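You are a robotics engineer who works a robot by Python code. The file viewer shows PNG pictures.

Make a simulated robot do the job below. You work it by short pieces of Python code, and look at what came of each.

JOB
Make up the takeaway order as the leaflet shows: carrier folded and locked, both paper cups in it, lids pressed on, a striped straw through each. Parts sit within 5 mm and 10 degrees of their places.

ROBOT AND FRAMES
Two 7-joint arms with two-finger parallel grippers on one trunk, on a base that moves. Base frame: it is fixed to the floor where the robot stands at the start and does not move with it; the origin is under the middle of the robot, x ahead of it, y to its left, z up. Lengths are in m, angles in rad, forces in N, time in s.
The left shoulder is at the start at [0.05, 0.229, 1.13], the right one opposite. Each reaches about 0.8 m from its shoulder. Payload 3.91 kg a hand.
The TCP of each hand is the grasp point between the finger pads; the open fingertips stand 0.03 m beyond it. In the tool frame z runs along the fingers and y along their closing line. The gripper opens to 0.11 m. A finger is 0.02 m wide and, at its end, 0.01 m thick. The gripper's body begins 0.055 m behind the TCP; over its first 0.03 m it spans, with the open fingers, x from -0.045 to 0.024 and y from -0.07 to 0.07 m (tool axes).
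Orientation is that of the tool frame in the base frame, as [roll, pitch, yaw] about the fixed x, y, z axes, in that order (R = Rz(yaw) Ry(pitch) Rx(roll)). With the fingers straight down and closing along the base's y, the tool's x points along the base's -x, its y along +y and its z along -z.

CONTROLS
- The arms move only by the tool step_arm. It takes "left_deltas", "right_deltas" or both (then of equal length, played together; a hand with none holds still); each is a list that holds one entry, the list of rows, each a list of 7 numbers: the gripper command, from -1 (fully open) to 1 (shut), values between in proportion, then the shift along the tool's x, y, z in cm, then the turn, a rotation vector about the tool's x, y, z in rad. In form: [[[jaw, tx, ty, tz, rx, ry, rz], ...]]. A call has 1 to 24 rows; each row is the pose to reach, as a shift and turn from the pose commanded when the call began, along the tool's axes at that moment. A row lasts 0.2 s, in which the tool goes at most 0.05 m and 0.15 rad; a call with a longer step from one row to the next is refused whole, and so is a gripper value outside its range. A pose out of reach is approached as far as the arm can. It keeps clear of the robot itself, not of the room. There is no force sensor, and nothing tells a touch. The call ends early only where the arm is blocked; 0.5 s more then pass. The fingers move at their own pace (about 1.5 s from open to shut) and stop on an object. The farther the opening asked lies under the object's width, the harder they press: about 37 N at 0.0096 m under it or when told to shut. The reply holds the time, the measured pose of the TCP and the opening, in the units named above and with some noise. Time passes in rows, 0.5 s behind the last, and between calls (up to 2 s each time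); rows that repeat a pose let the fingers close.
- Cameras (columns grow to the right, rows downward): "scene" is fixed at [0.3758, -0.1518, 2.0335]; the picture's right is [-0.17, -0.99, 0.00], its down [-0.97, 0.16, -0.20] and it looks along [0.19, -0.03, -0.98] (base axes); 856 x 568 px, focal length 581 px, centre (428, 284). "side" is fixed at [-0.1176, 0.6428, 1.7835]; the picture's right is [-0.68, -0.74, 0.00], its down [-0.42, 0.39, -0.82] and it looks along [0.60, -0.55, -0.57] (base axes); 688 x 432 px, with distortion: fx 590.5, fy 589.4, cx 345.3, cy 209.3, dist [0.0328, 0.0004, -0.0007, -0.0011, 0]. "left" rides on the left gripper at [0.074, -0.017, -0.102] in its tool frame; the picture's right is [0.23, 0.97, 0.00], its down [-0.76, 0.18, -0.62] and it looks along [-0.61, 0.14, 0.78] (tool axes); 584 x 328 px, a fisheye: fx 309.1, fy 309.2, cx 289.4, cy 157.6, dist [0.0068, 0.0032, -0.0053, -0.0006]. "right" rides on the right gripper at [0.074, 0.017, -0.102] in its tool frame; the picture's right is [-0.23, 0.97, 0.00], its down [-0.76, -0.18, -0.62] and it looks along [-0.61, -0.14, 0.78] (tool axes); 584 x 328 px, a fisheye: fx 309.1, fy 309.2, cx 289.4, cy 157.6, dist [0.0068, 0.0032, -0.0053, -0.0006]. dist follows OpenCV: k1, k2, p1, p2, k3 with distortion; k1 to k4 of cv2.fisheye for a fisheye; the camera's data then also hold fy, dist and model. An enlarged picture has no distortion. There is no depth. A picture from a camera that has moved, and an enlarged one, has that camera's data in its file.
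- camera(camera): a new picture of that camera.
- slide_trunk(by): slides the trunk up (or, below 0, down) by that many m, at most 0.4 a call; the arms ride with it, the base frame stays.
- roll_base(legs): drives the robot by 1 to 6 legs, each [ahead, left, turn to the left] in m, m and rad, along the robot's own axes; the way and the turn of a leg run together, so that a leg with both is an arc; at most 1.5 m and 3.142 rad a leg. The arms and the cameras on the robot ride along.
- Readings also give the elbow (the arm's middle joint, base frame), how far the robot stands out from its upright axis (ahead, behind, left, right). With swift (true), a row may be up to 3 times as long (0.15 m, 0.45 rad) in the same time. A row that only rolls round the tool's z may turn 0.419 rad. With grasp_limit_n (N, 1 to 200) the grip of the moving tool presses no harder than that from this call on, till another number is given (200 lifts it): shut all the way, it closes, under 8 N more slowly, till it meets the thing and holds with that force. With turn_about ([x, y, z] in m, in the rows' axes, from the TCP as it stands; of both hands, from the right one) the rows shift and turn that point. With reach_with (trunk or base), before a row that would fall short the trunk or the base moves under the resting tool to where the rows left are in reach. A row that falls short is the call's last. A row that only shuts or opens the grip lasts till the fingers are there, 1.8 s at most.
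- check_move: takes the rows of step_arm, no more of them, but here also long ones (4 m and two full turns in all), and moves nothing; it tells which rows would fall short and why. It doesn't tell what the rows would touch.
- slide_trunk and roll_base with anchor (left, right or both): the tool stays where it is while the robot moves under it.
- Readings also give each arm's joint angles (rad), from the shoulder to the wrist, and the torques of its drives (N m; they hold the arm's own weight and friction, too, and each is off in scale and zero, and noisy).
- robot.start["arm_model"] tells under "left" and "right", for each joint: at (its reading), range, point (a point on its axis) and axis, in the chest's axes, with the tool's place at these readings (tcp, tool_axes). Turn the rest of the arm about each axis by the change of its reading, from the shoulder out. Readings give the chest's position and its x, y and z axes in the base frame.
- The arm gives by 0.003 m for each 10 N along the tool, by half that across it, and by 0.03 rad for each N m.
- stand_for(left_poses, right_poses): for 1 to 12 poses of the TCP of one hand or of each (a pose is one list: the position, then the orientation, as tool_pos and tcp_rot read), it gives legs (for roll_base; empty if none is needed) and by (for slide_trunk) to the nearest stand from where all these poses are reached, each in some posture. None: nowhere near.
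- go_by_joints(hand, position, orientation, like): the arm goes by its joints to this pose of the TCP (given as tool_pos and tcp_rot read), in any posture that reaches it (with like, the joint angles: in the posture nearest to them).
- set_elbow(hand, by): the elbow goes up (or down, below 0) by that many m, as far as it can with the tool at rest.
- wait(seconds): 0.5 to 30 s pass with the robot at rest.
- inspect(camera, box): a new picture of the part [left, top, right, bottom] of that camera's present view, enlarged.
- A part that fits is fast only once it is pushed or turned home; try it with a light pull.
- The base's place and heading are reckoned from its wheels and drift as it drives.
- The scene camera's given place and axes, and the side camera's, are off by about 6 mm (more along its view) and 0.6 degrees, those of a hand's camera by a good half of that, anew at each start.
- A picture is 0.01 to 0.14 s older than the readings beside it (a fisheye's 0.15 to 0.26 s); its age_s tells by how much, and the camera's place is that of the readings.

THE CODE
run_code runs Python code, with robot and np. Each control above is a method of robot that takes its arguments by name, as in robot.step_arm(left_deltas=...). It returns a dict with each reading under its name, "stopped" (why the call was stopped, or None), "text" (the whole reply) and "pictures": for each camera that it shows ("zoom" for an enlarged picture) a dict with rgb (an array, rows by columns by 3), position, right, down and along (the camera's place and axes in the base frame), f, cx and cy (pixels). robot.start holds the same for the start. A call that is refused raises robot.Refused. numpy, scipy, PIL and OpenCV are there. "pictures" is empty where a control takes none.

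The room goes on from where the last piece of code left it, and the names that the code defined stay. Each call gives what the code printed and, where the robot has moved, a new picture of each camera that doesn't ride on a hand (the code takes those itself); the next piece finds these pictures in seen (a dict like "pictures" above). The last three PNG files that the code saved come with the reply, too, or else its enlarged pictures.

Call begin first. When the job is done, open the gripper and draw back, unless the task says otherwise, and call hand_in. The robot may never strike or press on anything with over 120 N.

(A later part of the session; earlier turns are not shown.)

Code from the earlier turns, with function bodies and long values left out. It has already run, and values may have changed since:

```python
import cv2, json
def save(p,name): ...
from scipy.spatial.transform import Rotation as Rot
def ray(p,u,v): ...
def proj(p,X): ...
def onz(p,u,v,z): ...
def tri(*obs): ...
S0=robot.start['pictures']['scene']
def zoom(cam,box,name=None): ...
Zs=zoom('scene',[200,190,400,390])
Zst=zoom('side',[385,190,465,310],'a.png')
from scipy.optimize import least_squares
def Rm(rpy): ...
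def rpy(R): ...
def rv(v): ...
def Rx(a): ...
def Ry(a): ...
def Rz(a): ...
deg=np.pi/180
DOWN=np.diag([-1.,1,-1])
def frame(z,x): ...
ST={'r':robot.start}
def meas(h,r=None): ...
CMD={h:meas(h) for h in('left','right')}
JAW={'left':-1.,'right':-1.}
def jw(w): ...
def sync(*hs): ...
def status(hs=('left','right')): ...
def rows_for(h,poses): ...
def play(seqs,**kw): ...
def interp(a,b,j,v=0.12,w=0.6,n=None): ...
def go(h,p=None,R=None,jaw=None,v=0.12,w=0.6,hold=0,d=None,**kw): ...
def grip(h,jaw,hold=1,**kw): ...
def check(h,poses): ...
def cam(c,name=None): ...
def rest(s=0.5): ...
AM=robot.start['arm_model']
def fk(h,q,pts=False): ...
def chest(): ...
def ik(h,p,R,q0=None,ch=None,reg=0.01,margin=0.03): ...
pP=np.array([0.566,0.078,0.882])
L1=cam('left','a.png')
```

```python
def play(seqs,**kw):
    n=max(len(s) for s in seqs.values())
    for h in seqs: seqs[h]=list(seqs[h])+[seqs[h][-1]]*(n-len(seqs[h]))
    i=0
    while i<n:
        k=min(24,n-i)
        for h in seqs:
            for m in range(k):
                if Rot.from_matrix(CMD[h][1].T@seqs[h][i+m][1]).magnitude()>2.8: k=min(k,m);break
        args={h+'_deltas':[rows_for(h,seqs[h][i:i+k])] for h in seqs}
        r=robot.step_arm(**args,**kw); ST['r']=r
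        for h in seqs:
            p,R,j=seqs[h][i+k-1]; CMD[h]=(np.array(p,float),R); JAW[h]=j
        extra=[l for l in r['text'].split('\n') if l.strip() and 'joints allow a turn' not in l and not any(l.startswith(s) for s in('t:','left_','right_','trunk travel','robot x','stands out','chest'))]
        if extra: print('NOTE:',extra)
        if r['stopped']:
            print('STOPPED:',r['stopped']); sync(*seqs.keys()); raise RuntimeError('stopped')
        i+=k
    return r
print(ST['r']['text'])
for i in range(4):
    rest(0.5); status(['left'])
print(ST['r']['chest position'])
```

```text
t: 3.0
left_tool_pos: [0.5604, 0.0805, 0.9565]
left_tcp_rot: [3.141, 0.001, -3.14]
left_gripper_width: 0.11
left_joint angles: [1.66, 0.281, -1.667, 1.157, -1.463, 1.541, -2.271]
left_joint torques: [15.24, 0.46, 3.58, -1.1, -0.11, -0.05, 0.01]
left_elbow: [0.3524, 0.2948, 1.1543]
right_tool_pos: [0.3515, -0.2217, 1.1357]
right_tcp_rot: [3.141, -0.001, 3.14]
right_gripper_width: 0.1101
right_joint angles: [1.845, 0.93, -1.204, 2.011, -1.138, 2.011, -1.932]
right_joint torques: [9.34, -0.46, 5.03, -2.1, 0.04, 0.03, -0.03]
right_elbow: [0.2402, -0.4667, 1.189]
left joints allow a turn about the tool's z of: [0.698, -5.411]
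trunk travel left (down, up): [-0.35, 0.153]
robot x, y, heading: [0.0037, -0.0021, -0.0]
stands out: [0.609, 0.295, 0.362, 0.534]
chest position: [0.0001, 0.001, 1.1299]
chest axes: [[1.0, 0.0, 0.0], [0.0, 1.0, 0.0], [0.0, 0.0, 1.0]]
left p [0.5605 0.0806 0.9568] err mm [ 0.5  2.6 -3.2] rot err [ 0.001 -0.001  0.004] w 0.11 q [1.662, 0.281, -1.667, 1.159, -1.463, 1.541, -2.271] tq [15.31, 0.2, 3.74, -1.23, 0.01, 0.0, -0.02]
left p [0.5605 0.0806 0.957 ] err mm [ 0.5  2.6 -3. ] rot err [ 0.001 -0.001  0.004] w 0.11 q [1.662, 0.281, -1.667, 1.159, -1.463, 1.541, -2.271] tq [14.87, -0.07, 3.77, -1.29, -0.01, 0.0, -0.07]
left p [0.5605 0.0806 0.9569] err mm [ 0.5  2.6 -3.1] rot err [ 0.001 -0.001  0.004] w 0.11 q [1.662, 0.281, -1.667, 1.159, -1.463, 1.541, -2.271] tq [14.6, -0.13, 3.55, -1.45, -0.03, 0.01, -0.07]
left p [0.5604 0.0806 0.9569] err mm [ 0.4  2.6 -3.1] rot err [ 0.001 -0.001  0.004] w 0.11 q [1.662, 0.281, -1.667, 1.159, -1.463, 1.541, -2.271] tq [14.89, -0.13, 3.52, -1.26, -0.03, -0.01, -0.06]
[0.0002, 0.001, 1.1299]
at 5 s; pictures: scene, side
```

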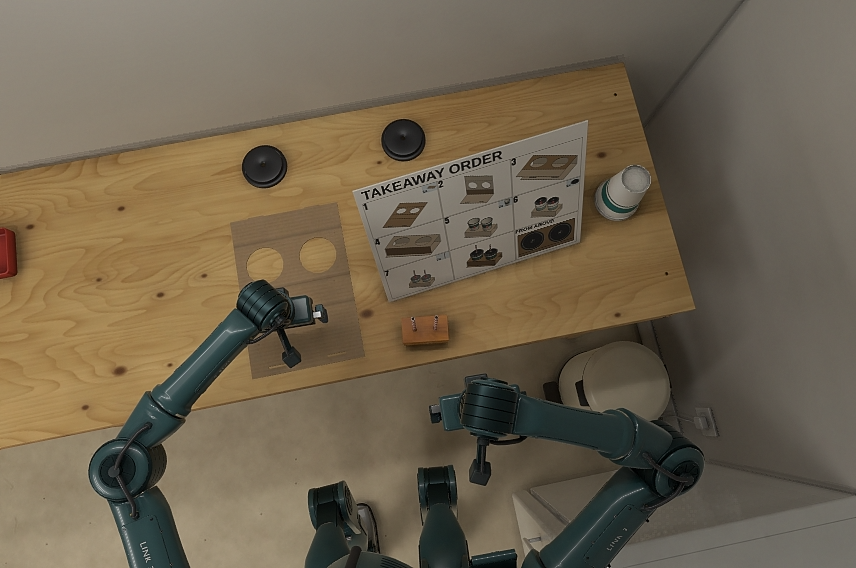

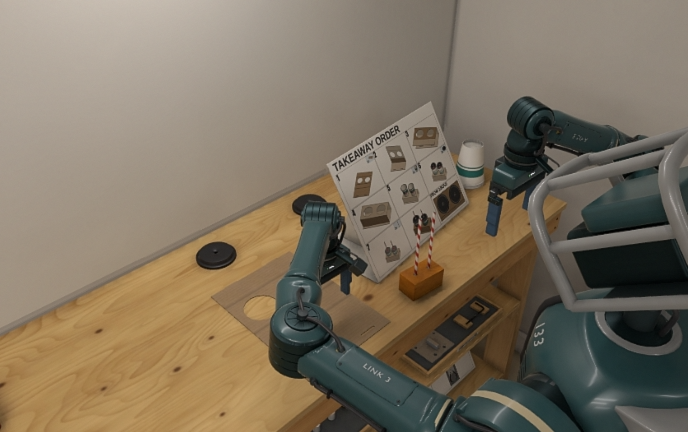

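```python
sync()
go('left',[0.56,0.078,0.895],DOWN,v=0.08,hold=1); status(['left'])
def touch(h,dirv,step=0.001,maxd=0.02,thr=0.0012,verbose=True):
    dirv=np.array(dirv,float);dirv/=np.linalg.norm(dirv)
    e0=(CMD[h][0]-meas(h)[0])@dirv
    for i in range(int(round(maxd/step))):
        go(h,d=dirv*step)
        e=(CMD[h][0]-meas(h)[0])@dirv-e0
        if verbose: print(meas(h)[0],round(e*1000,1),ST['r'][h+'_joint torques'])
        if e>thr: return True
    return False
print(touch('left',[0,0,-1],step=0.0015,maxd=0.021))
```

```text
left p [0.5594 0.0745 0.8976] err mm [-0.6 -3.5  2.6] rot err [ 0.001  0.002 -0.007] w 0.11 q [1.562, 0.265, -1.705, 1.145, -1.52, 1.443, -2.272] tq [15.21, 0.31, 3.43, -0.83, -0.08, -0.05, -0.02]
[0.56   0.0765 0.8961] 0.0 [15.06, -0.75, 3.6, -1.0, 0.04, 0.0, -0.07]
[0.5603 0.0758 0.8942] -0.4 [14.43, -0.74, 3.69, -1.35, 0.0, 0.0, -0.09]
[0.5589 0.0748 0.8932] 0.1 [14.81, -0.59, 3.37, -1.44, -0.07, -0.05, -0.05]
[0.559  0.0757 0.8922] 0.6 [14.05, -0.69, 3.19, -1.33, -0.09, -0.08, -0.05]
[0.559  0.0757 0.8922] 2.1 [12.39, -0.87, 2.44, -1.28, -0.1, -0.21, -0.07]
True
at 9 s; pictures: scene, side
```

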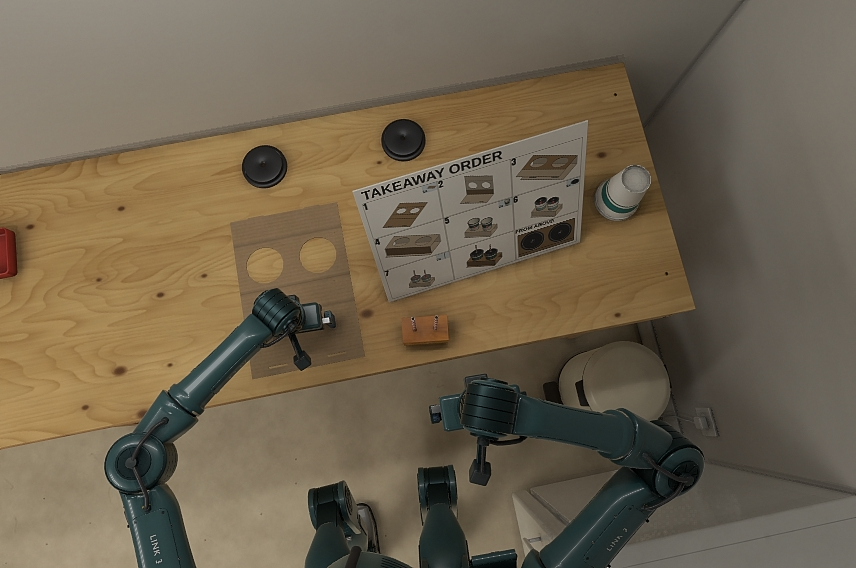

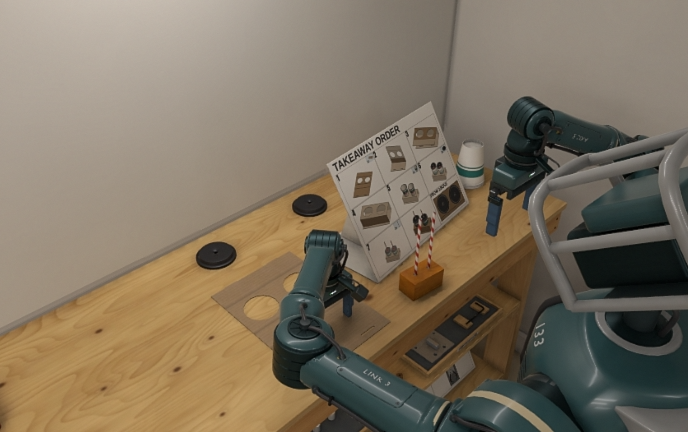

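```python
CMD['left']=(CMD['left'][0]+np.array([-0.0004,-0.0026,0.0031]),rv([-0.001,0.001,-0.004])@CMD['left'][1])
go('left',[0.5595,0.0757,0.889],DOWN); status(['left'])
La=zoom('left',[100,0,500,225],'a.png')
go('left',d=[0,0.05,0],v=0.04); status(['left'])
Lb=zoom('left',[100,0,500,225],'b.png')
```

```text
left p [0.5589 0.0757 0.8921] err mm [-0.6  0.   3.1] rot err [ 0.002 -0.004 -0.008] w 0.11 q [1.567, 0.265, -1.733, 1.148, -1.508, 1.419, -2.269] tq [11.86, -0.51, 1.59, -0.29, 0.34, 0.12, 0.0]
left p [0.5587 0.1234 0.8918] err mm [-0.8 -2.3  2.8] rot err [ 0.002 -0.002 -0.008] w 0.11 q [1.573, 0.393, -1.735, 1.225, -1.513, 1.417, -2.32] tq [11.22, 1.06, 1.44, -1.17, -0.23, 0.29, -0.05]
at 11 s; pictures: scene, side, a.png, b.png
```

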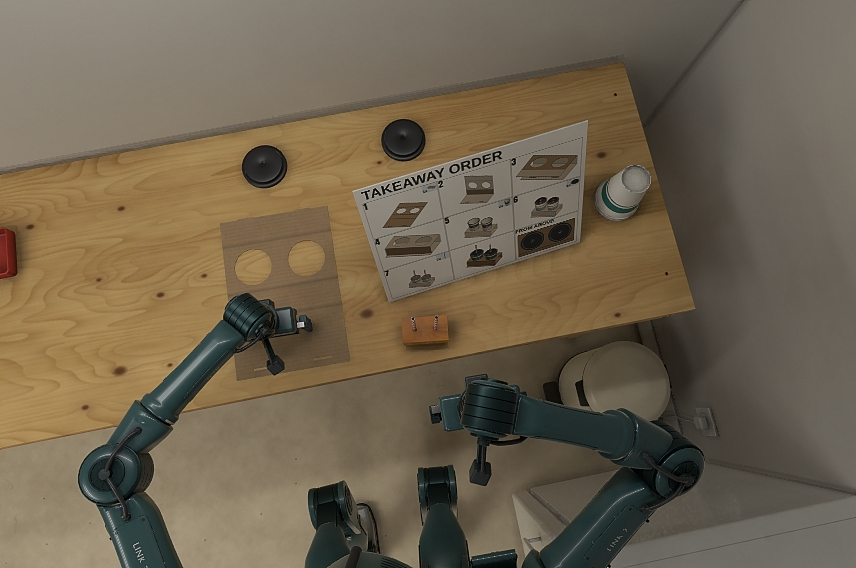

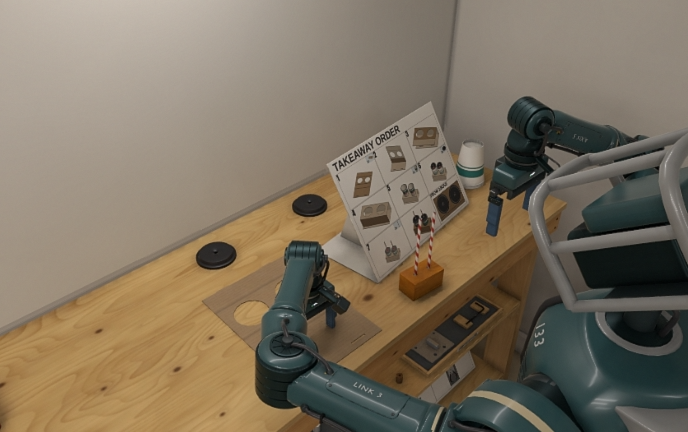

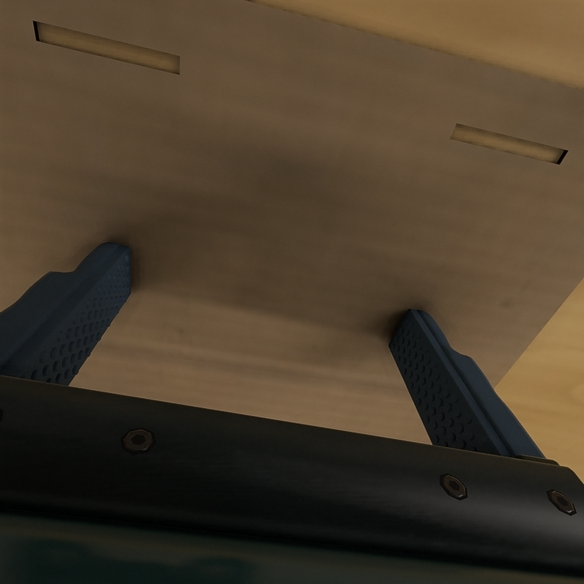

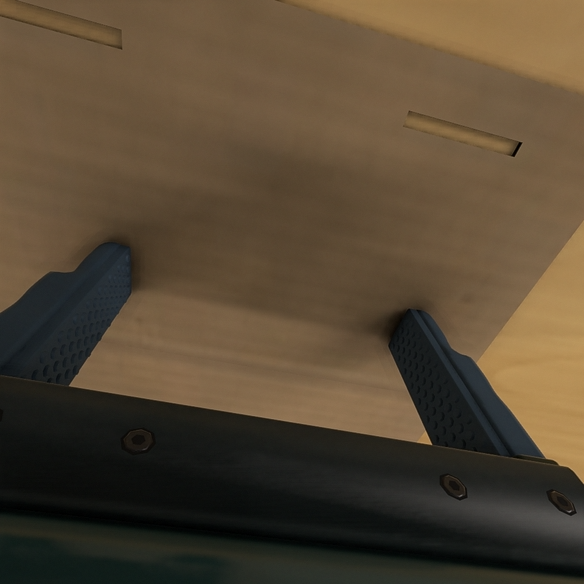

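```python
ZC=0.862
print(onz(La,451,137,ZC),onz(La,560,163,ZC),onz(Lb,404,124,ZC),onz(Lb,514,156,ZC))
go('left',d=[0,0.04,0],v=0.012); status(['left'])
Lc=zoom('left',[100,0,500,225],'b.png')
```

```text
[0.4855 0.1169 0.862 ] [0.4841 0.1558 0.862 ] [0.4869 0.1487 0.862 ] [0.487  0.1876 0.862 ]
left p [0.5586 0.1645 0.893 ] err mm [-0.9 -1.2  4. ] rot err [0.002 0.001 0.001] w 0.11 q [1.573, 0.487, -1.735, 1.264, -1.518, 1.415, -2.37] tq [11.28, 1.65, 1.2, -1.52, -0.5, 0.24, -0.05]
at 15 s; pictures: scene, side, b.png
```

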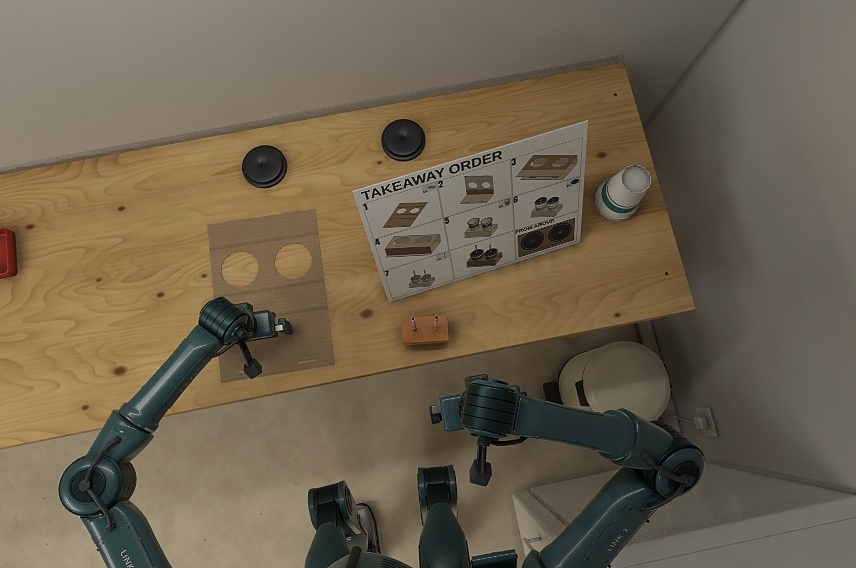

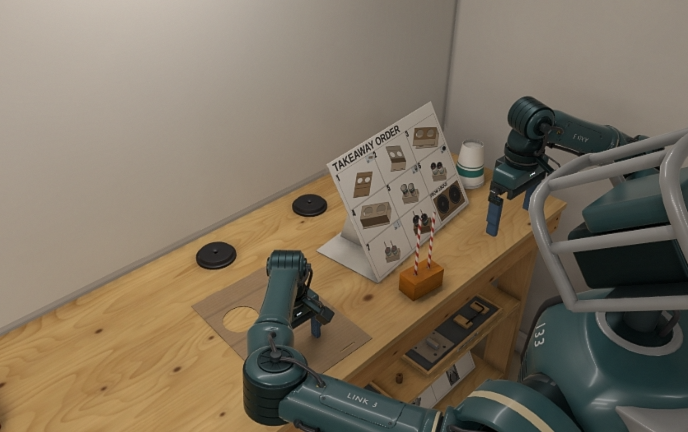

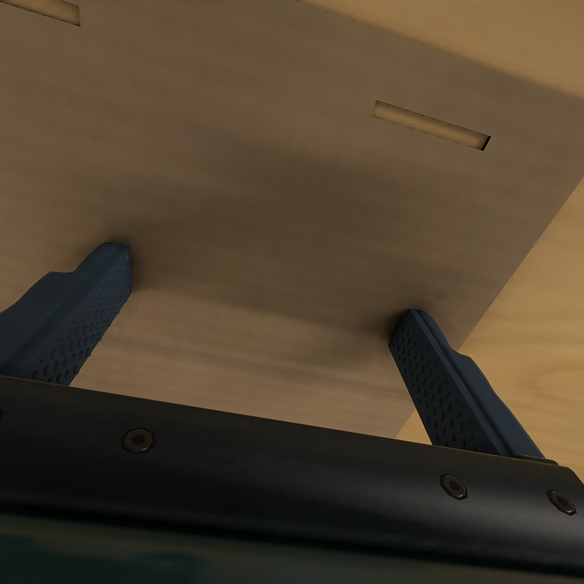

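```python
go('left',d=[0,0,0.08],v=0.08)
U1,LW,LT,LF=0.117,0.0575,0.101,0.0555
def flap_pose(O,yaw,th,s=0.03,vin=-0.005,sgn=1,dp=(0,0)):
    # O: lip corner on the overhanging side (mid thickness); u along blank, v across
    v=np.array([np.cos(yaw),np.sin(yaw),0]);u=np.array([-np.sin(yaw),np.cos(yaw),0]);w=np.array([0,0,1.])
    a=np.cumsum(th); D=lambda x:np.cos(x)*u+np.sin(x)*w
    p=O+U1*u+LW*D(a[0])+LT*D(a[1])+s*D(a[2])+vin*v+dp[0]*u+dp[1]*w
    return p,frame(v,-sgn*D(a[2]))
O=np.array([0.397,0.20,0.861])
ths=[np.array(t)*deg for t in [(0,0,0),(20,10,10),(40,20,20),(60,40,30),(80,55,45),(90,70,60),(90,80,80),(90,90,90)]]
rng=np.random.default_rng(0)
for base in [(0.0,0.18),(-0.05,0.15),(-0.1,0.15)]:
  for zc in (1.13,1.23):
    ch=(np.array([base[0],base[1],zc]),np.eye(3))
    for sgn in (1,-1):
        best=[]
        for tr in range(6):
            q=np.array([0.3,0.5,0,1.5,0,0,0])+rng.normal(size=7)*np.array([.3,.2,.5,.2,1.5,.6,1.8]); Q=[];E=0
            for t in ths:
                q,e1,e2=ik('left',*flap_pose(O,0.033,t,sgn=sgn),q0=q,ch=ch); Q.append(q);E=max(E,e1*5+e2)
            Q=np.array(Q); best.append((round(E+0.01*np.abs(np.diff(Q[:,:6],axis=0)).sum(),3),Q[0],Q[-1]))
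        best.sort(key=lambda x:x[0]); print(base,zc,sgn,best[0][0],best[0][1].round(2),best[0][2].round(2))
for zz in (0.3,0.45,0.6): print(onz(S0,435,466,zz))
```

```text
(0.0, 0.18) 1.13 1 0.352 [-0.61  0.22  0.21  2.18  0.62 -0.03  1.25] [-0.09  0.18 -0.94  2.06 -1.36 -1.02 -1.91]
(0.0, 0.18) 1.13 -1 0.361 [-0.63  0.28  0.18  2.18  2.07  0.05  2.97] [ 0.54  0.4  -1.55  2.06  2.12  1.64 -1.66]
(0.0, 0.18) 1.23 1 0.058 [-0.54  0.17  0.15  1.82 -0.04  0.27  1.83] [-0.24  0.09 -0.78  1.74 -1.73 -0.82 -1.49]
(0.0, 0.18) 1.23 -1 0.082 [-0.31 -0.37  0.67  1.82  1.74 -0.72  2.81] [-0.41 -0.14 -0.53  1.74 -2.09 -0.54  1.8 ]
(-0.05, 0.15) 1.13 1 0.106 [-0.42  0.24  0.27  2.05  1.02 -0.14  0.87] [ 0.24  0.39 -1.09  2.02 -1.1  -1.21 -1.78]
(-0.05, 0.15) 1.13 -1 0.117 [-0.47  0.45  0.14  2.05  2.2   0.12  2.97] [ 0.83  0.49 -1.71  2.02  2.34  1.67 -1.46]
(-0.05, 0.15) 1.23 1 0.059 [-0.39  0.26  0.15  1.7  -0.03  0.23  1.9 ] [ 0.09  0.31 -1.01  1.71 -1.38 -1.04 -1.48]
(-0.05, 0.15) 1.23 -1 0.065 [-0.35  0.11  0.28  1.7   2.43 -0.29  2.46] [ 0.23  0.38 -1.19  1.71  1.87  1.18 -1.44]
(-0.1, 0.15) 1.13 1 0.065 [-0.27  0.33  0.16  1.93  0.35 -0.12  1.59] [ 0.7   0.47 -1.45  1.9  -0.83 -1.43 -1.54]
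(-0.1, 0.15) 1.13 -1 0.068 [-0.28  0.41  0.11  1.93  2.83  0.12  2.3 ] [ 0.9   0.47 -1.68  1.9   2.43  1.56 -1.4 ]
(-0.1, 0.15) 1.23 1 0.059 [-0.23  0.33  0.05  1.58  0.3   0.2   1.61] [ 0.24  0.29 -1.03  1.59 -1.28 -1.02 -1.44]
(-0.1, 0.15) 1.23 -1 0.065 [-0.2   0.14  0.23  1.58  2.41 -0.25  2.48] [ 0.47  0.38 -1.35  1.59  2.05  1.25 -1.34]
[ 0.191  -0.1411  0.3   ]
[ 0.207 -0.142  0.45 ]
[ 0.223 -0.143  0.6  ]
at 16 s; pictures: scene, side
```

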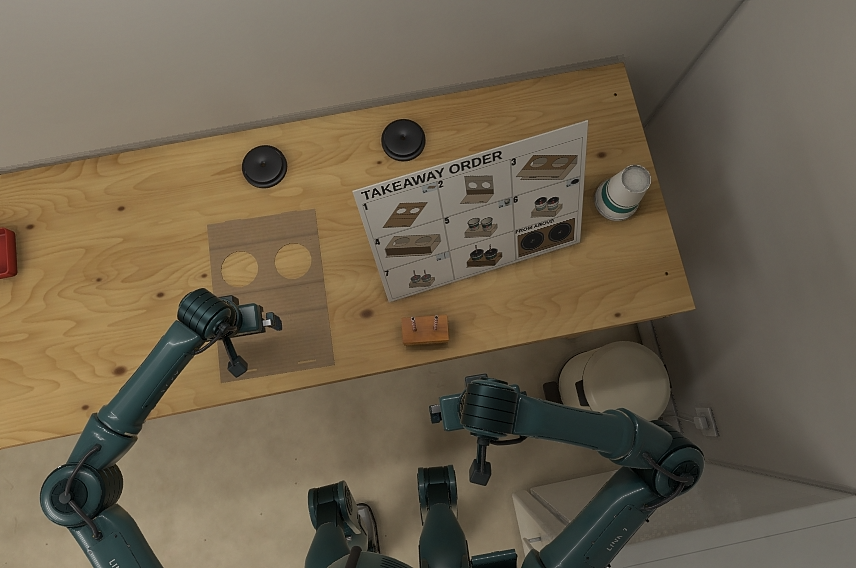

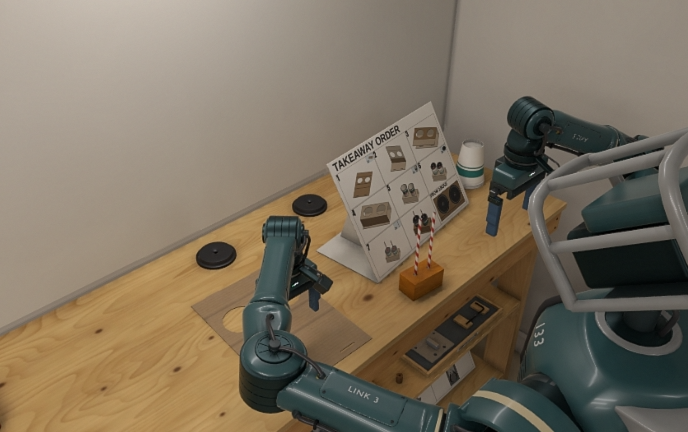

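```python
VIEWS=[]
def shot(h,box=(92,0,492,200),name=None):
    r=robot.inspect(camera=h,box=list(box)); p=dict(r['pictures']['zoom'])
    if 'left_tool_pos' in r: ST['r']=r
    p['hand']=h; p['tool']=meas(h)
    if name: save(p,name)
    return p
poses=[([0.56,0.16,1.02],DOWN),([0.55,0.2,1.0],Rz(-35*deg)@DOWN),([0.56,0.12,1.0],Rz(50*deg)@Ry(-10*deg)@DOWN),
       ([0.58,0.16,1.0],Rz(90*deg)@DOWN),([0.6,0.16,0.97],Ry(-25*deg)@DOWN),([0.56,0.2,0.95],Rx(20*deg)@DOWN),([0.54,0.16,0.93],DOWN)]
ims=[]
for P,R in poses:
    go('left',P,R,hold=2); rest(0.5); status(['left'])
    VIEWS.append(shot('left')); ims.append(VIEWS[-1]['rgb'])
print(robot.inspect(camera='left',box=[92,0,492,200]).keys())
go('left',[0.35,0.3,1.05],DOWN)
SREF=zoom('scene',[140,130,440,430]); DREF=zoom('side',[140,190,440,430])
save({'rgb':np.vstack([np.hstack(ims[:3]),np.hstack(ims[3:6])])},'a.png'); save(SREF,'b.png')
```

```text
left p [0.5627 0.1598 1.0182] err mm [ 2.7 -0.2 -1.8] rot err [0.002 0.001 0.001] w 0.1101 q [1.766, 0.469, -1.653, 1.227, -1.41, 1.635, -2.384] tq [14.38, -0.05, 3.78, -1.53, -0.02, 0.0, -0.07]
left p [0.5485 0.2014 0.9989] err mm [-1.5  1.4 -1.1] rot err [-0.002 -0.001  0.002] w 0.1101 q [1.63, 0.595, -1.457, 1.333, -1.557, 1.723, -3.007] tq [13.6, 0.06, 3.93, -0.2, -0.16, -0.12, -0.02]
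left p [0.5605 0.1197 0.9998] err mm [ 0.5 -0.3 -0.2] rot err [-0.003  0.003 -0.005] w 0.1101 q [1.651, 0.367, -1.491, 1.292, -1.696, 1.733, -1.367] tq [14.47, 0.37, 3.9, -0.86, -0.17, 0.04, -0.11]
left p [0.5815 0.1595 1.0009] err mm [ 1.5 -0.5  0.9] rot err [ 0.001 -0.001 -0.004] w 0.1101 q [1.618, 0.41, -1.421, 1.11, -1.609, 1.742, -0.874] tq [15.22, -0.49, 3.29, -0.74, -0.04, -0.04, -0.09]
left p [0.5998 0.1608 0.9707] err mm [-0.2  0.8  0.7] rot err [ 0.002 -0.004  0.002] w 0.1101 q [1.599, 0.585, -1.555, 1.492, -1.902, 1.339, -2.199] tq [14.08, -0.55, 4.28, -1.11, -0.33, -0.21, -0.02]
left p [0.5604 0.1975 0.9502] err mm [ 0.4 -2.5  0.2] rot err [-0.    -0.001 -0.006] w 0.1101 q [1.641, 0.421, -1.672, 1.241, -1.73, 1.773, -2.351] tq [14.53, -0.39, 3.79, -1.07, -0.29, 0.2, -0.07]
left p [0.5383 0.1599 0.9298] err mm [-1.7 -0.1 -0.2] rot err [0.001 0.003 0.001] w 0.1101 q [1.539, 0.541, -1.532, 1.389, -1.599, 1.592, -2.293] tq [14.3, -0.8, 3.99, -0.52, -0.02, 0.03, -0.06]
dict_keys(['stopped', 'text', '1.12 times; it has an f, cx and cy of its own', 'pictures'])
at 36 s; pictures: scene, side, a.png, b.png
```

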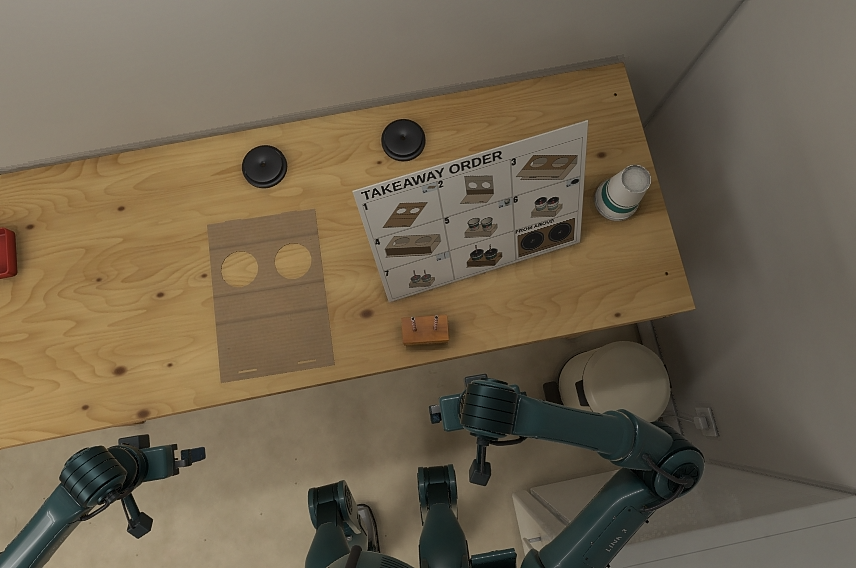

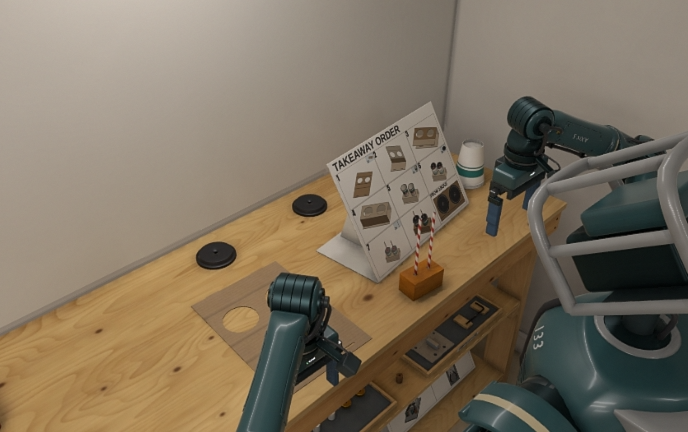

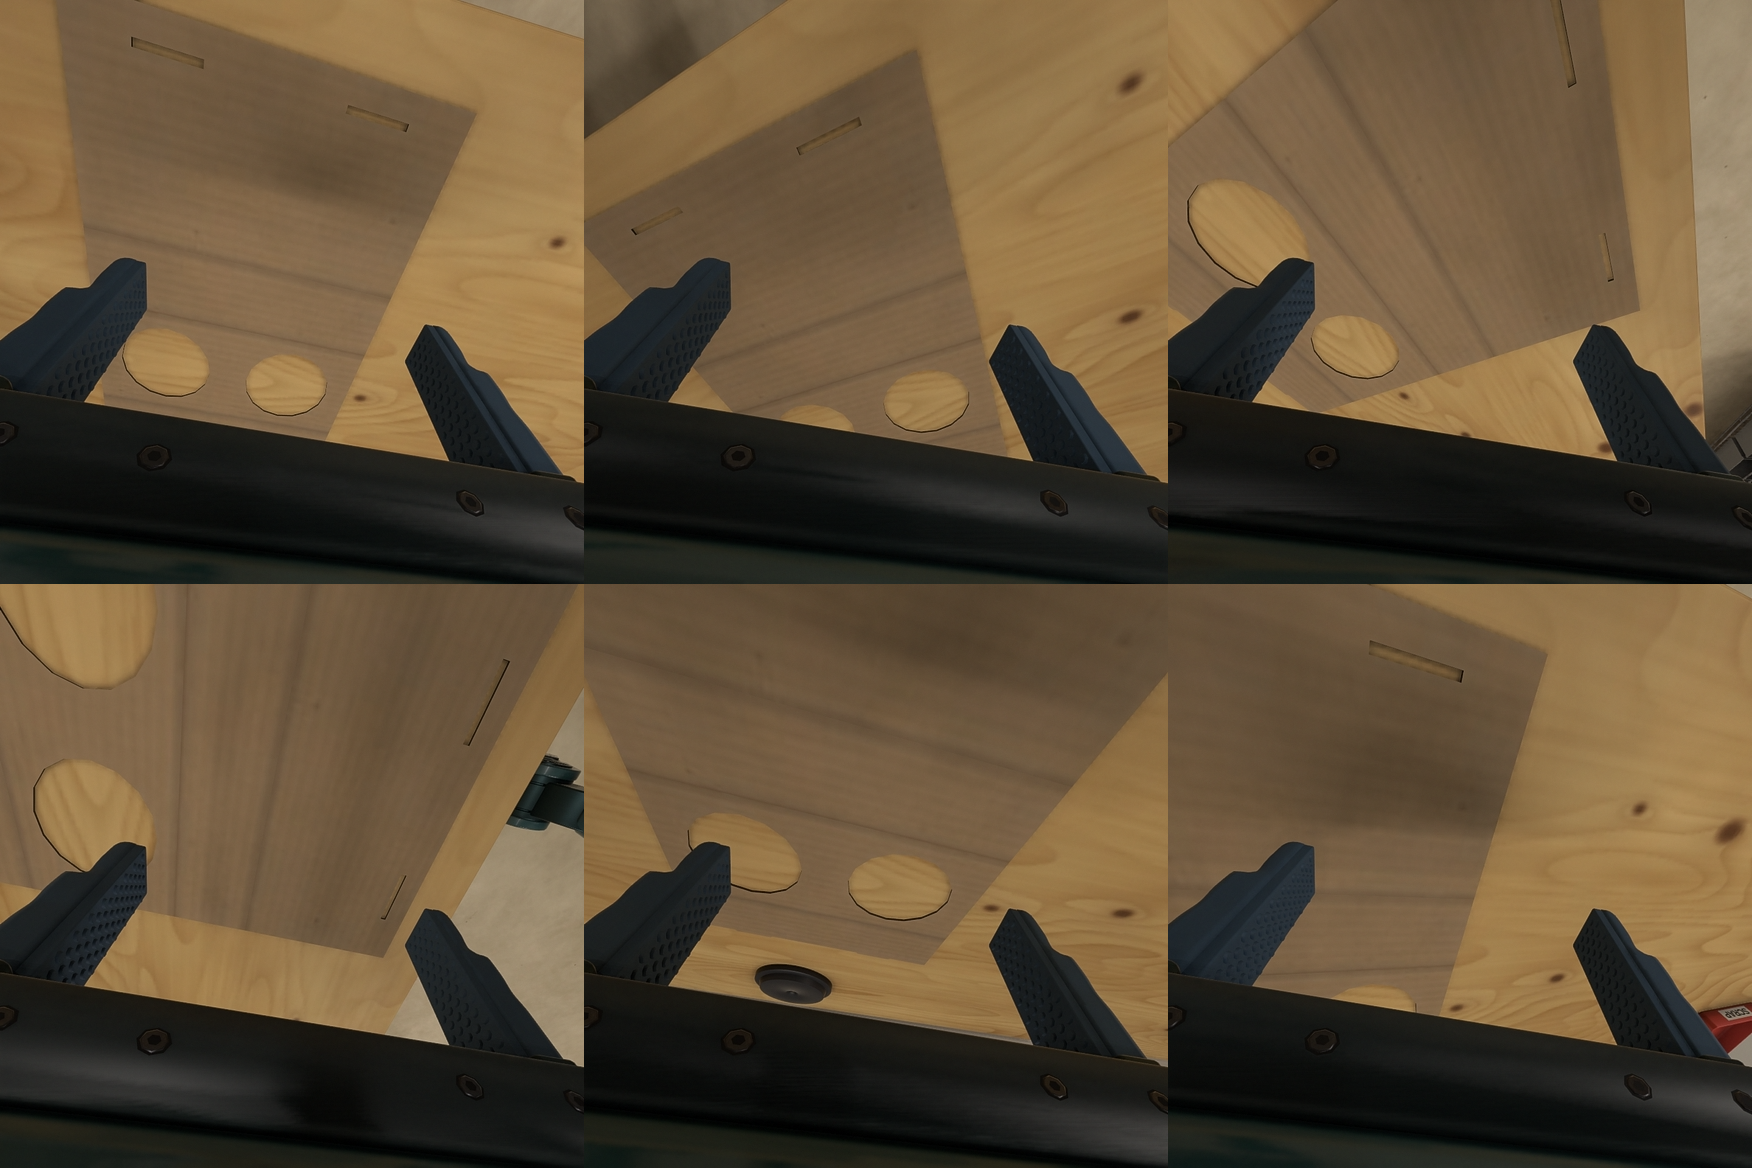

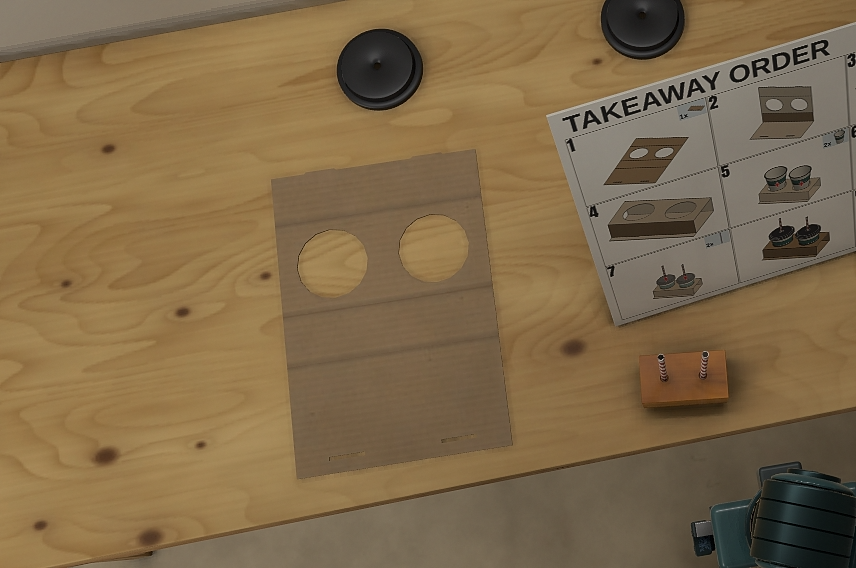

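```python
def projN(p,X):
    d=X-p['position']; x,y,z=d@p['right'],d@p['down'],d@p['along']
    z=np.where(z>1e-3,z,1e-3)
    return np.stack([p['cx']+p['f']*x/z,p['cy']+p.get('fy',p['f'])*y/z],-1)
def ortho(p,x0,x1,y0,y1,z,res=0.001):
    xs=np.arange(x1,x0,-res); ys=np.arange(y1,y0,-res)
    X=np.stack(np.broadcast_arrays(xs[:,None],ys[None,:],np.array(z)[None,None]),-1)
    uv=projN(p,X).astype(np.float32)
    im=cv2.remap(np.asarray(p['rgb']).astype(np.uint8),uv[...,0],uv[...,1],cv2.INTER_LINEAR,borderValue=0)
    return im,X
CAL={k:np.zeros(6) for k in('left','right','scene','side')}
def corr(p,c=None,par=None):
    c=c or p.get('hand') or p.get('cam'); par=CAL[c] if par is None else par; q=dict(p)
    B=p['tool'][1] if c in('left','right') else np.eye(3)
    q['position']=p['position']+B@par[:3]; Rr=rv(B@par[3:])
    for k in('right','down','along'): q[k]=Rr@p[k]
    return q
SREF['cam']='scene'; DREF['cam']='side'
def feat(im):
    f=im.astype(np.float32)+3
    l=np.log(f); g=np.stack([l.mean(2),3*(l[...,0]-l[...,2])],-1)
    g=cv2.GaussianBlur(g,(0,0),1.0)-cv2.GaussianBlur(g,(0,0),8)
    return g
def valid(im):
    f=im.astype(int); return (f[...,0]>f[...,2]+18)&(f[...,0]>60)
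BOX=(0.43,0.9,-0.1,0.62); ZP=0.861
def match(ref,p,pts,hw=13,sr=16,thr=0.75):
    im,X=ortho(p,*BOX,ZP); g=feat(im); v=cv2.morphologyEx(valid(im).astype(np.uint8),cv2.MORPH_CLOSE,np.ones((5,5)))
    out=[]
    for k,(i,j) in enumerate(pts):
        if min(i,j)<hw+sr or i>=g.shape[0]-hw-sr or j>=g.shape[1]-hw-sr: continue
        T=ref[i-hw:i+hw+1,j-hw:j+hw+1]; S=g[i-hw-sr:i+hw+sr+1,j-hw-sr:j+hw+sr+1]
        m=cv2.matchTemplate(S,T,cv2.TM_CCOEFF_NORMED); a,b=np.unravel_index(m.argmax(),m.shape)
        if m[a,b]<thr or min(a,b)==0 or max(a,b)==2*sr: continue
        ii,jj=i+a-sr,j+b-sr
        if not v[ii-hw-2:ii+hw+3,jj-hw-2:jj+hw+3].all(): continue
        da=0.5*(m[a-1,b]-m[a+1,b])/(m[a-1,b]-2*m[a,b]+m[a+1,b]); db=0.5*(m[a,b-1]-m[a,b+1])/(m[a,b-1]-2*m[a,b]+m[a,b+1])
        P=X[ii,jj]-np.array([da,db,0])*0.001
        out.append((k,projN(p,P)))
    return out
refim,RX=ortho(corr(SREF),*BOX,ZP); REF=feat(refim)
msk=cv2.erode(cv2.morphologyEx(valid(refim).astype(np.uint8),cv2.MORPH_CLOSE,np.ones((5,5))),np.ones((33,33)))
gg=np.ascontiguousarray(REF[...,0]+REF[...,1]*0.5)
PTS=[(int(y),int(x)) for x,y in cv2.goodFeaturesToTrack(gg,120,0.01,14,mask=msk,blockSize=11)[:,0]]
OBS=[]
for p in VIEWS+[DREF]:
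    m=match(REF,corr(p),PTS); print(len(m)); OBS+=[(p,k,uv) for k,uv in m]
def solveBA(OBS,names):
    def f(x):
        par={n:x[6*i:6*i+6] for i,n in enumerate(names)}; cache={}
        def cc(p):
            if id(p) not in cache: c=p.get('hand') or p['cam']; cache[id(p)]=corr(p,c,par.get(c,CAL[c]))
            return cache[id(p)]
        s=cc(SREF); res=[]
        for p,k,uv in OBS:
            a=onz(s,*SUV[k],ZP); b=onz(cc(p),*uv,ZP); res+=list((a-b)[:2]*1000/0.7)
        pr=[np.r_[par[n][:3]/(0.003 if n in('left','right') else 0.006),par[n][3:]/(0.006 if n in('left','right') else 0.01)] for n in names]
        return np.r_[res,np.concatenate(pr)]
    s=least_squares(f,np.concatenate([CAL[n] for n in names]),loss='soft_l1',x_scale=0.003)
    r=f(s.x)[:-6*len(names)]*0.7; print('median abs mm',np.median(np.abs(r)),'90%',np.percentile(np.abs(r),90),len(r))
    return {n:s.x[6*i:6*i+6] for i,n in enumerate(names)}
SUV=[projN(corr(SREF),RX[i,j]) for i,j in PTS]
sol=solveBA(OBS,['left','scene','side']); print(sol)
```

```text
54
38
48
36
51
19
13
41
median abs mm 0.5535444173053183 90% 1.5488610085533594 600
{'left': array([-0.0084,  0.0023,  0.0052,  0.0038, -0.0003,  0.0036]), 'scene': array([ 0.0155,  0.0001,  0.012 , -0.0003,  0.0147,  0.0001]), 'side': array([ 0.0126, -0.0002, -0.0037, -0.0033,  0.0023, -0.0054])}
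at 36 s; pictures: none, as the robot has not moved
```

```python
def solveBA(OBS,names,z0=0.861,zs=0.01):
    def f(x):
        par={n:x[6*i:6*i+6] for i,n in enumerate(names)}; cache={}; zp=z0+x[-1]
        def cc(p):
            if id(p) not in cache: c=p.get('hand') or p['cam']; cache[id(p)]=corr(p,c,par.get(c,CAL[c]))
            return cache[id(p)]
        s=cc(SREF); res=[]
        for p,k,uv in OBS:
            a=onz(s,*SUV[k],zp); b=onz(cc(p),*uv,zp); res+=list((a-b)[:2]*1000/0.7)
        pr=[np.r_[par[n][:3]/(0.003 if n in('left','right') else 0.006),par[n][3:]/(0.006 if n in('left','right') else 0.01)] for n in names]
        return np.r_[res,np.concatenate(pr),x[-1]/zs]
    s=least_squares(f,np.r_[np.concatenate([CAL[n] for n in names]),0],loss='soft_l1',x_scale=0.003)
    r=f(s.x)[:-6*len(names)-1]*0.7; print('median abs mm',np.median(np.abs(r)),'90%',np.percentile(np.abs(r),90),len(r),'z',z0+s.x[-1])
    r=r.reshape(-1,2); ids=np.array([id(o[0]) for o in OBS])
    for i in dict.fromkeys(ids): print('  view mean',np.median(r[ids==i],0).round(2),np.median(np.abs(r[ids==i]),0).round(2))
    return {n:s.x[6*i:6*i+6] for i,n in enumerate(names)}
sol=solveBA(OBS,['left','scene','side']); print(sol)
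p=VIEWS[0]; tp,tR=p['tool']
print('cam in tool',tR.T@(p['position']-tp))
for c in (p,corr(p,'left',sol['left'])):
    print([projN(c,tp+tR@np.array(v)).round(1) for v in [(0.01,-0.055,0.03),(-0.01,-0.055,0.03),(0.01,0.055,0.03),(-0.01,0.055,0.03)]])
ims=[ortho(corr(v,'left',sol['left']),0.43,0.9,-0.05,0.4,0.861)[0] for v in VIEWS[:5]]+[ortho(corr(SREF,'scene',sol['scene']),0.43,0.9,-0.05,0.4,0.861)[0]]
save({'rgb':np.vstack([np.hstack(ims[:3]),np.hstack(ims[3:6])])},'a.png')
```

```text
median abs mm 0.4231746613168122 90% 1.4103565311297708 600 z 0.8559091257299091
  view mean [-0.16  0.26] [0.24 0.44]
  view mean [-0.46 -0.02] [0.59 0.71]
  view mean [ 0.35 -0.09] [0.39 0.33]
  view mean [-0.27 -0.16] [0.35 0.43]
  view mean [-0.03  0.12] [0.4  0.47]
  view mean [ 0.56 -1.15] [0.56 1.15]
  view mean [-0.05  0.55] [0.38 0.75]
  view mean [-0.02  0.07] [0.28 0.33]
{'left': array([-0.0059,  0.0014,  0.0062,  0.0022, -0.0019,  0.0026]), 'scene': array([ 0.0064, -0.0055,  0.029 , -0.0008,  0.0102,  0.0003]), 'side': array([-0.0027,  0.0066,  0.0088, -0.0021,  0.0012, -0.0035])}
cam in tool [ 0.0737 -0.0169 -0.1033]
[array([157. , 274.7]), array([157. , 318.5]), array([412.9, 329.7]), array([394.1, 365.3])]
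[array([149.6, 264.9]), array([150.4, 312.1]), array([421.9, 323.9]), array([401.4, 361.9])]
at 36 s; pictures: a.png
```

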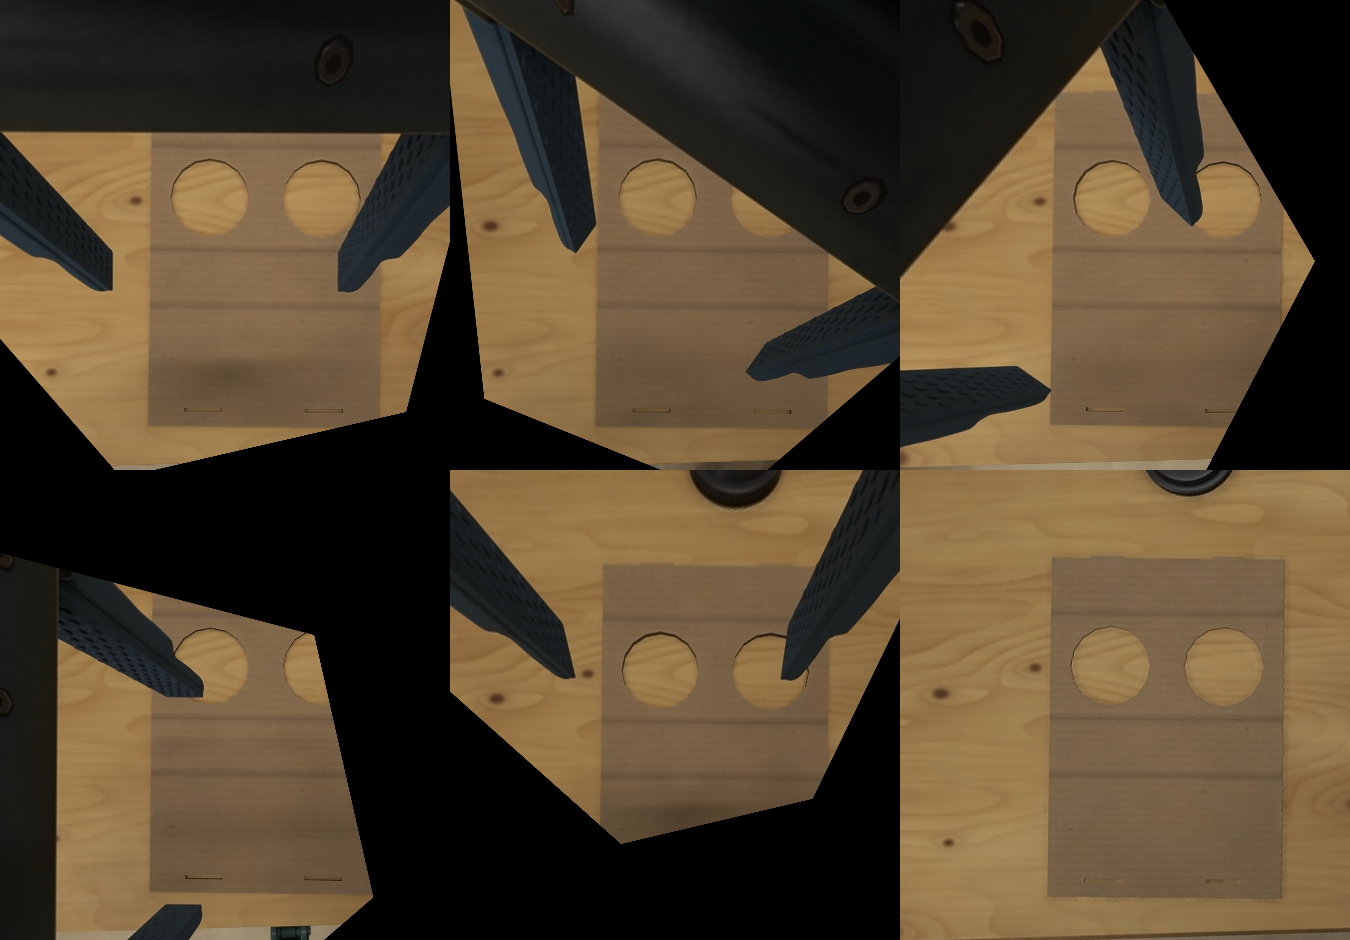

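```python
FT={}
for h,boxes in (('left',[(130,40,210,120),(370,90,450,170)]),('right',[(140,100,220,180),(370,50,450,130)])):
    rest(0.5)
    FT[h]=[shot(h,b) for b in boxes]
save({'rgb':np.vstack([np.hstack([p['rgb'] for p in FT[h]]) for h in FT])},'a.png')
```

```text
at 37 s; pictures: scene, side, a.png
```

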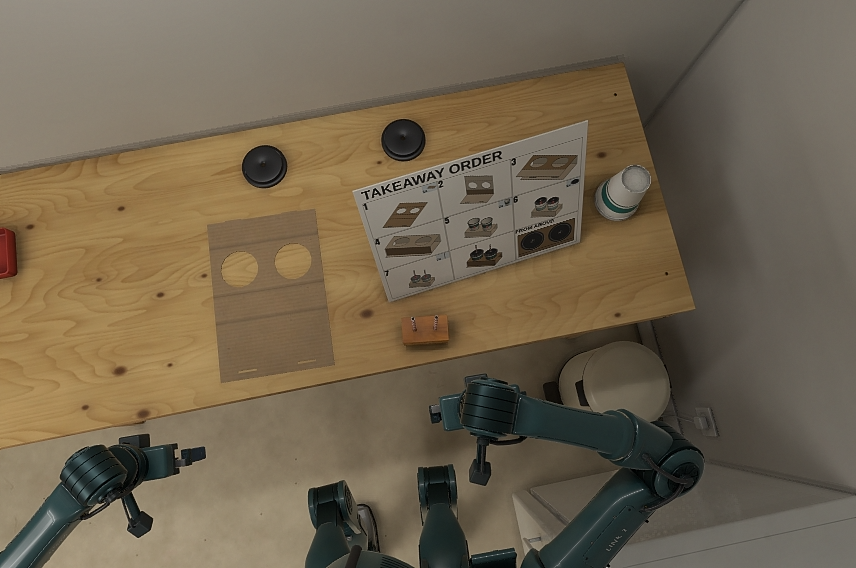

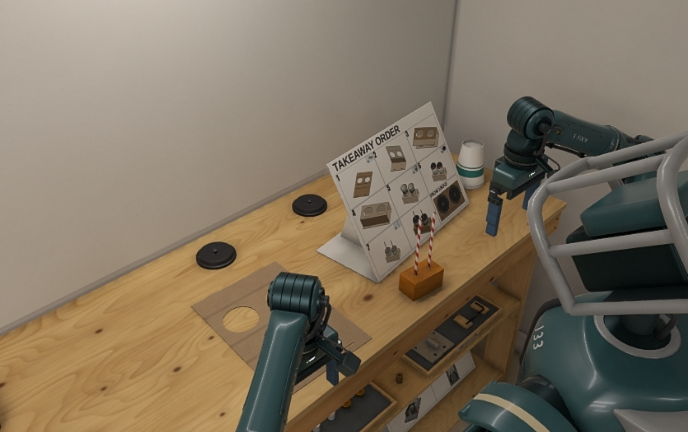

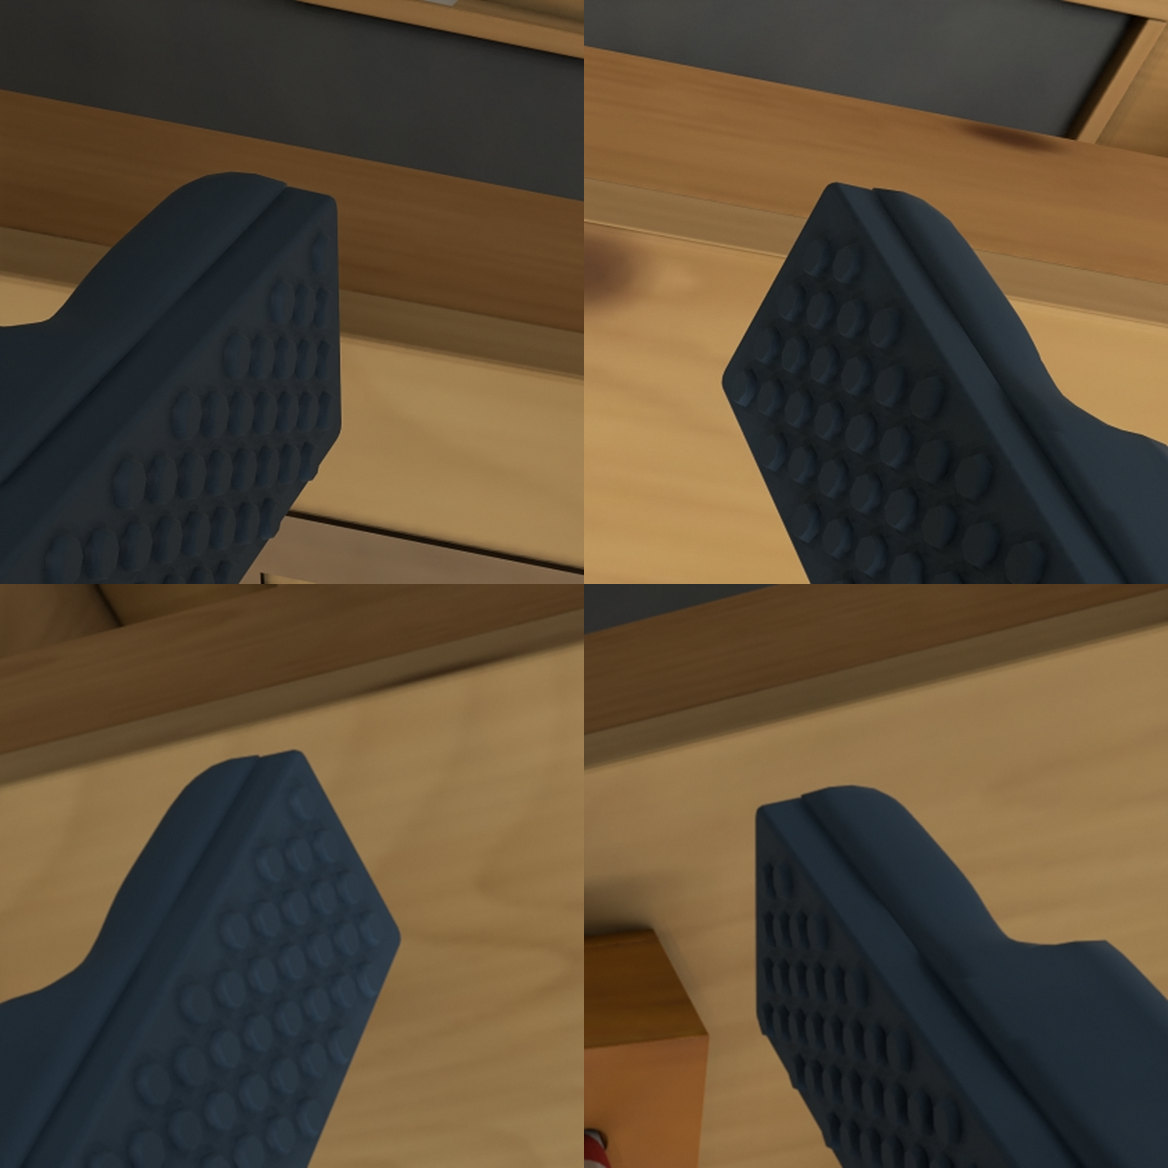

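```python
TIPS={'left':[(0,336,196,(0.01,-0.0555,0.03)),(0,341,430,(-0.01,-0.0555,0.03)),(1,247,181,(0.01,0.0555,0.03)),(1,137,382,(-0.01,0.0555,0.03))],
      'right':[(0,301,165,(0.01,-0.0555,0.03)),(0,402,354,(-0.01,-0.0555,0.03)),(1,172,222,(0.01,0.0555,0.03)),(1,172,441,(-0.01,0.0555,0.03))]}
def tipres(h,par,zt=0.03):
    out=[]
    for k,u,v,X in TIPS[h]:
        p=FT[h][k]; tp,tR=p['tool']; o,d=ray(corr(p,h,par),u,v); o=tR.T@(o-tp); d=tR.T@d
        out.append((o+d*(zt-o[2])/d[2])[:2])
    return np.array(out)
for h in TIPS:
    tp,tR=FT[h][0]['tool']; print(h,tR.T@(FT[h][0]['position']-tp)); print(tipres(h,np.zeros(6))*1000)
print(tipres('left',sol['left'])*1000)
print(tipres('left',np.array([-0.0084,0.0023,0.0052,0.0038,-0.0003,0.0036]))*1000)
```

```text
left [ 0.073  -0.0161 -0.1012]
[[ 14.7466 -57.177 ]
 [ -5.1747 -57.105 ]
 [ 14.5251  59.0416]
 [ -5.7622  59.0555]]
right [ 0.0731  0.0175 -0.1002]
[[  8.6624 -55.3923]
 [-10.2649 -55.4619]
 [  8.9314  53.5751]
 [-10.6375  53.5266]]
[[ 11.3165 -54.3489]
 [ -7.7201 -54.342 ]
 [ 10.9212  56.4408]
 [ -8.4276  56.4242]]
[[  8.6851 -53.9831]
 [-10.4759 -53.9846]
 [  8.2594  57.5373]
 [-11.1881  57.4839]]
at 37 s; pictures: none, as the robot has not moved
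```

```python
for p in VIEWS+FT['left']:
    tp,tR=p['tool']; print(tR.T@(p['position']-tp), tR.T@p['along'], tR.T@p['right'])
for i in range(4):
    p=cam('left'); tp,tR=meas('left'); print('  ',p['position'],tR.T@(p['position']-tp),tR.T@p['along'])
```

```text
[ 0.0737 -0.0169 -0.1033] [-0.6083  0.1405  0.7811] [0.2268 0.9739 0.0015]
[ 0.0723 -0.0166 -0.102 ] [-0.6065  0.1417  0.7824] [ 0.2275  0.9738 -0.    ]
[ 0.0741 -0.0173 -0.1012] [-0.607   0.1424  0.7818] [ 0.2266  0.9739 -0.0015]
[ 0.0725 -0.0176 -0.1003] [-0.607   0.1416  0.7819] [0.2275 0.9739 0.0003]
[ 0.0729 -0.0184 -0.0992] [-0.6056  0.1404  0.7833] [0.2262 0.974  0.0004]
[ 0.0724 -0.016  -0.1016] [-0.604   0.1414  0.7844] [ 0.2271  0.9739 -0.0005]
[ 0.0724 -0.0176 -0.1026] [-0.605   0.1411  0.7837] [ 0.2271  0.9738 -0.0001]
[ 0.073  -0.0161 -0.1012] [-0.6056  0.1439  0.7827] [ 0.2287  0.9735 -0.0021]
[ 0.073  -0.0161 -0.1012] [-0.6056  0.1439  0.7827] [ 0.2287  0.9735 -0.0021]
   [0.2769 0.2836 1.1508] [ 0.073  -0.0161 -0.1012] [-0.6058  0.1439  0.7825]
   [0.2769 0.2836 1.1508] [ 0.073  -0.0161 -0.1012] [-0.6058  0.1439  0.7825]
   [0.2769 0.2836 1.1508] [ 0.073  -0.0161 -0.1012] [-0.6058  0.1439  0.7825]
   [0.2769 0.2836 1.1508] [ 0.073  -0.0161 -0.1012] [-0.6058  0.1439  0.7825]
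at 37 s; pictures: none, as the robot has not moved
```

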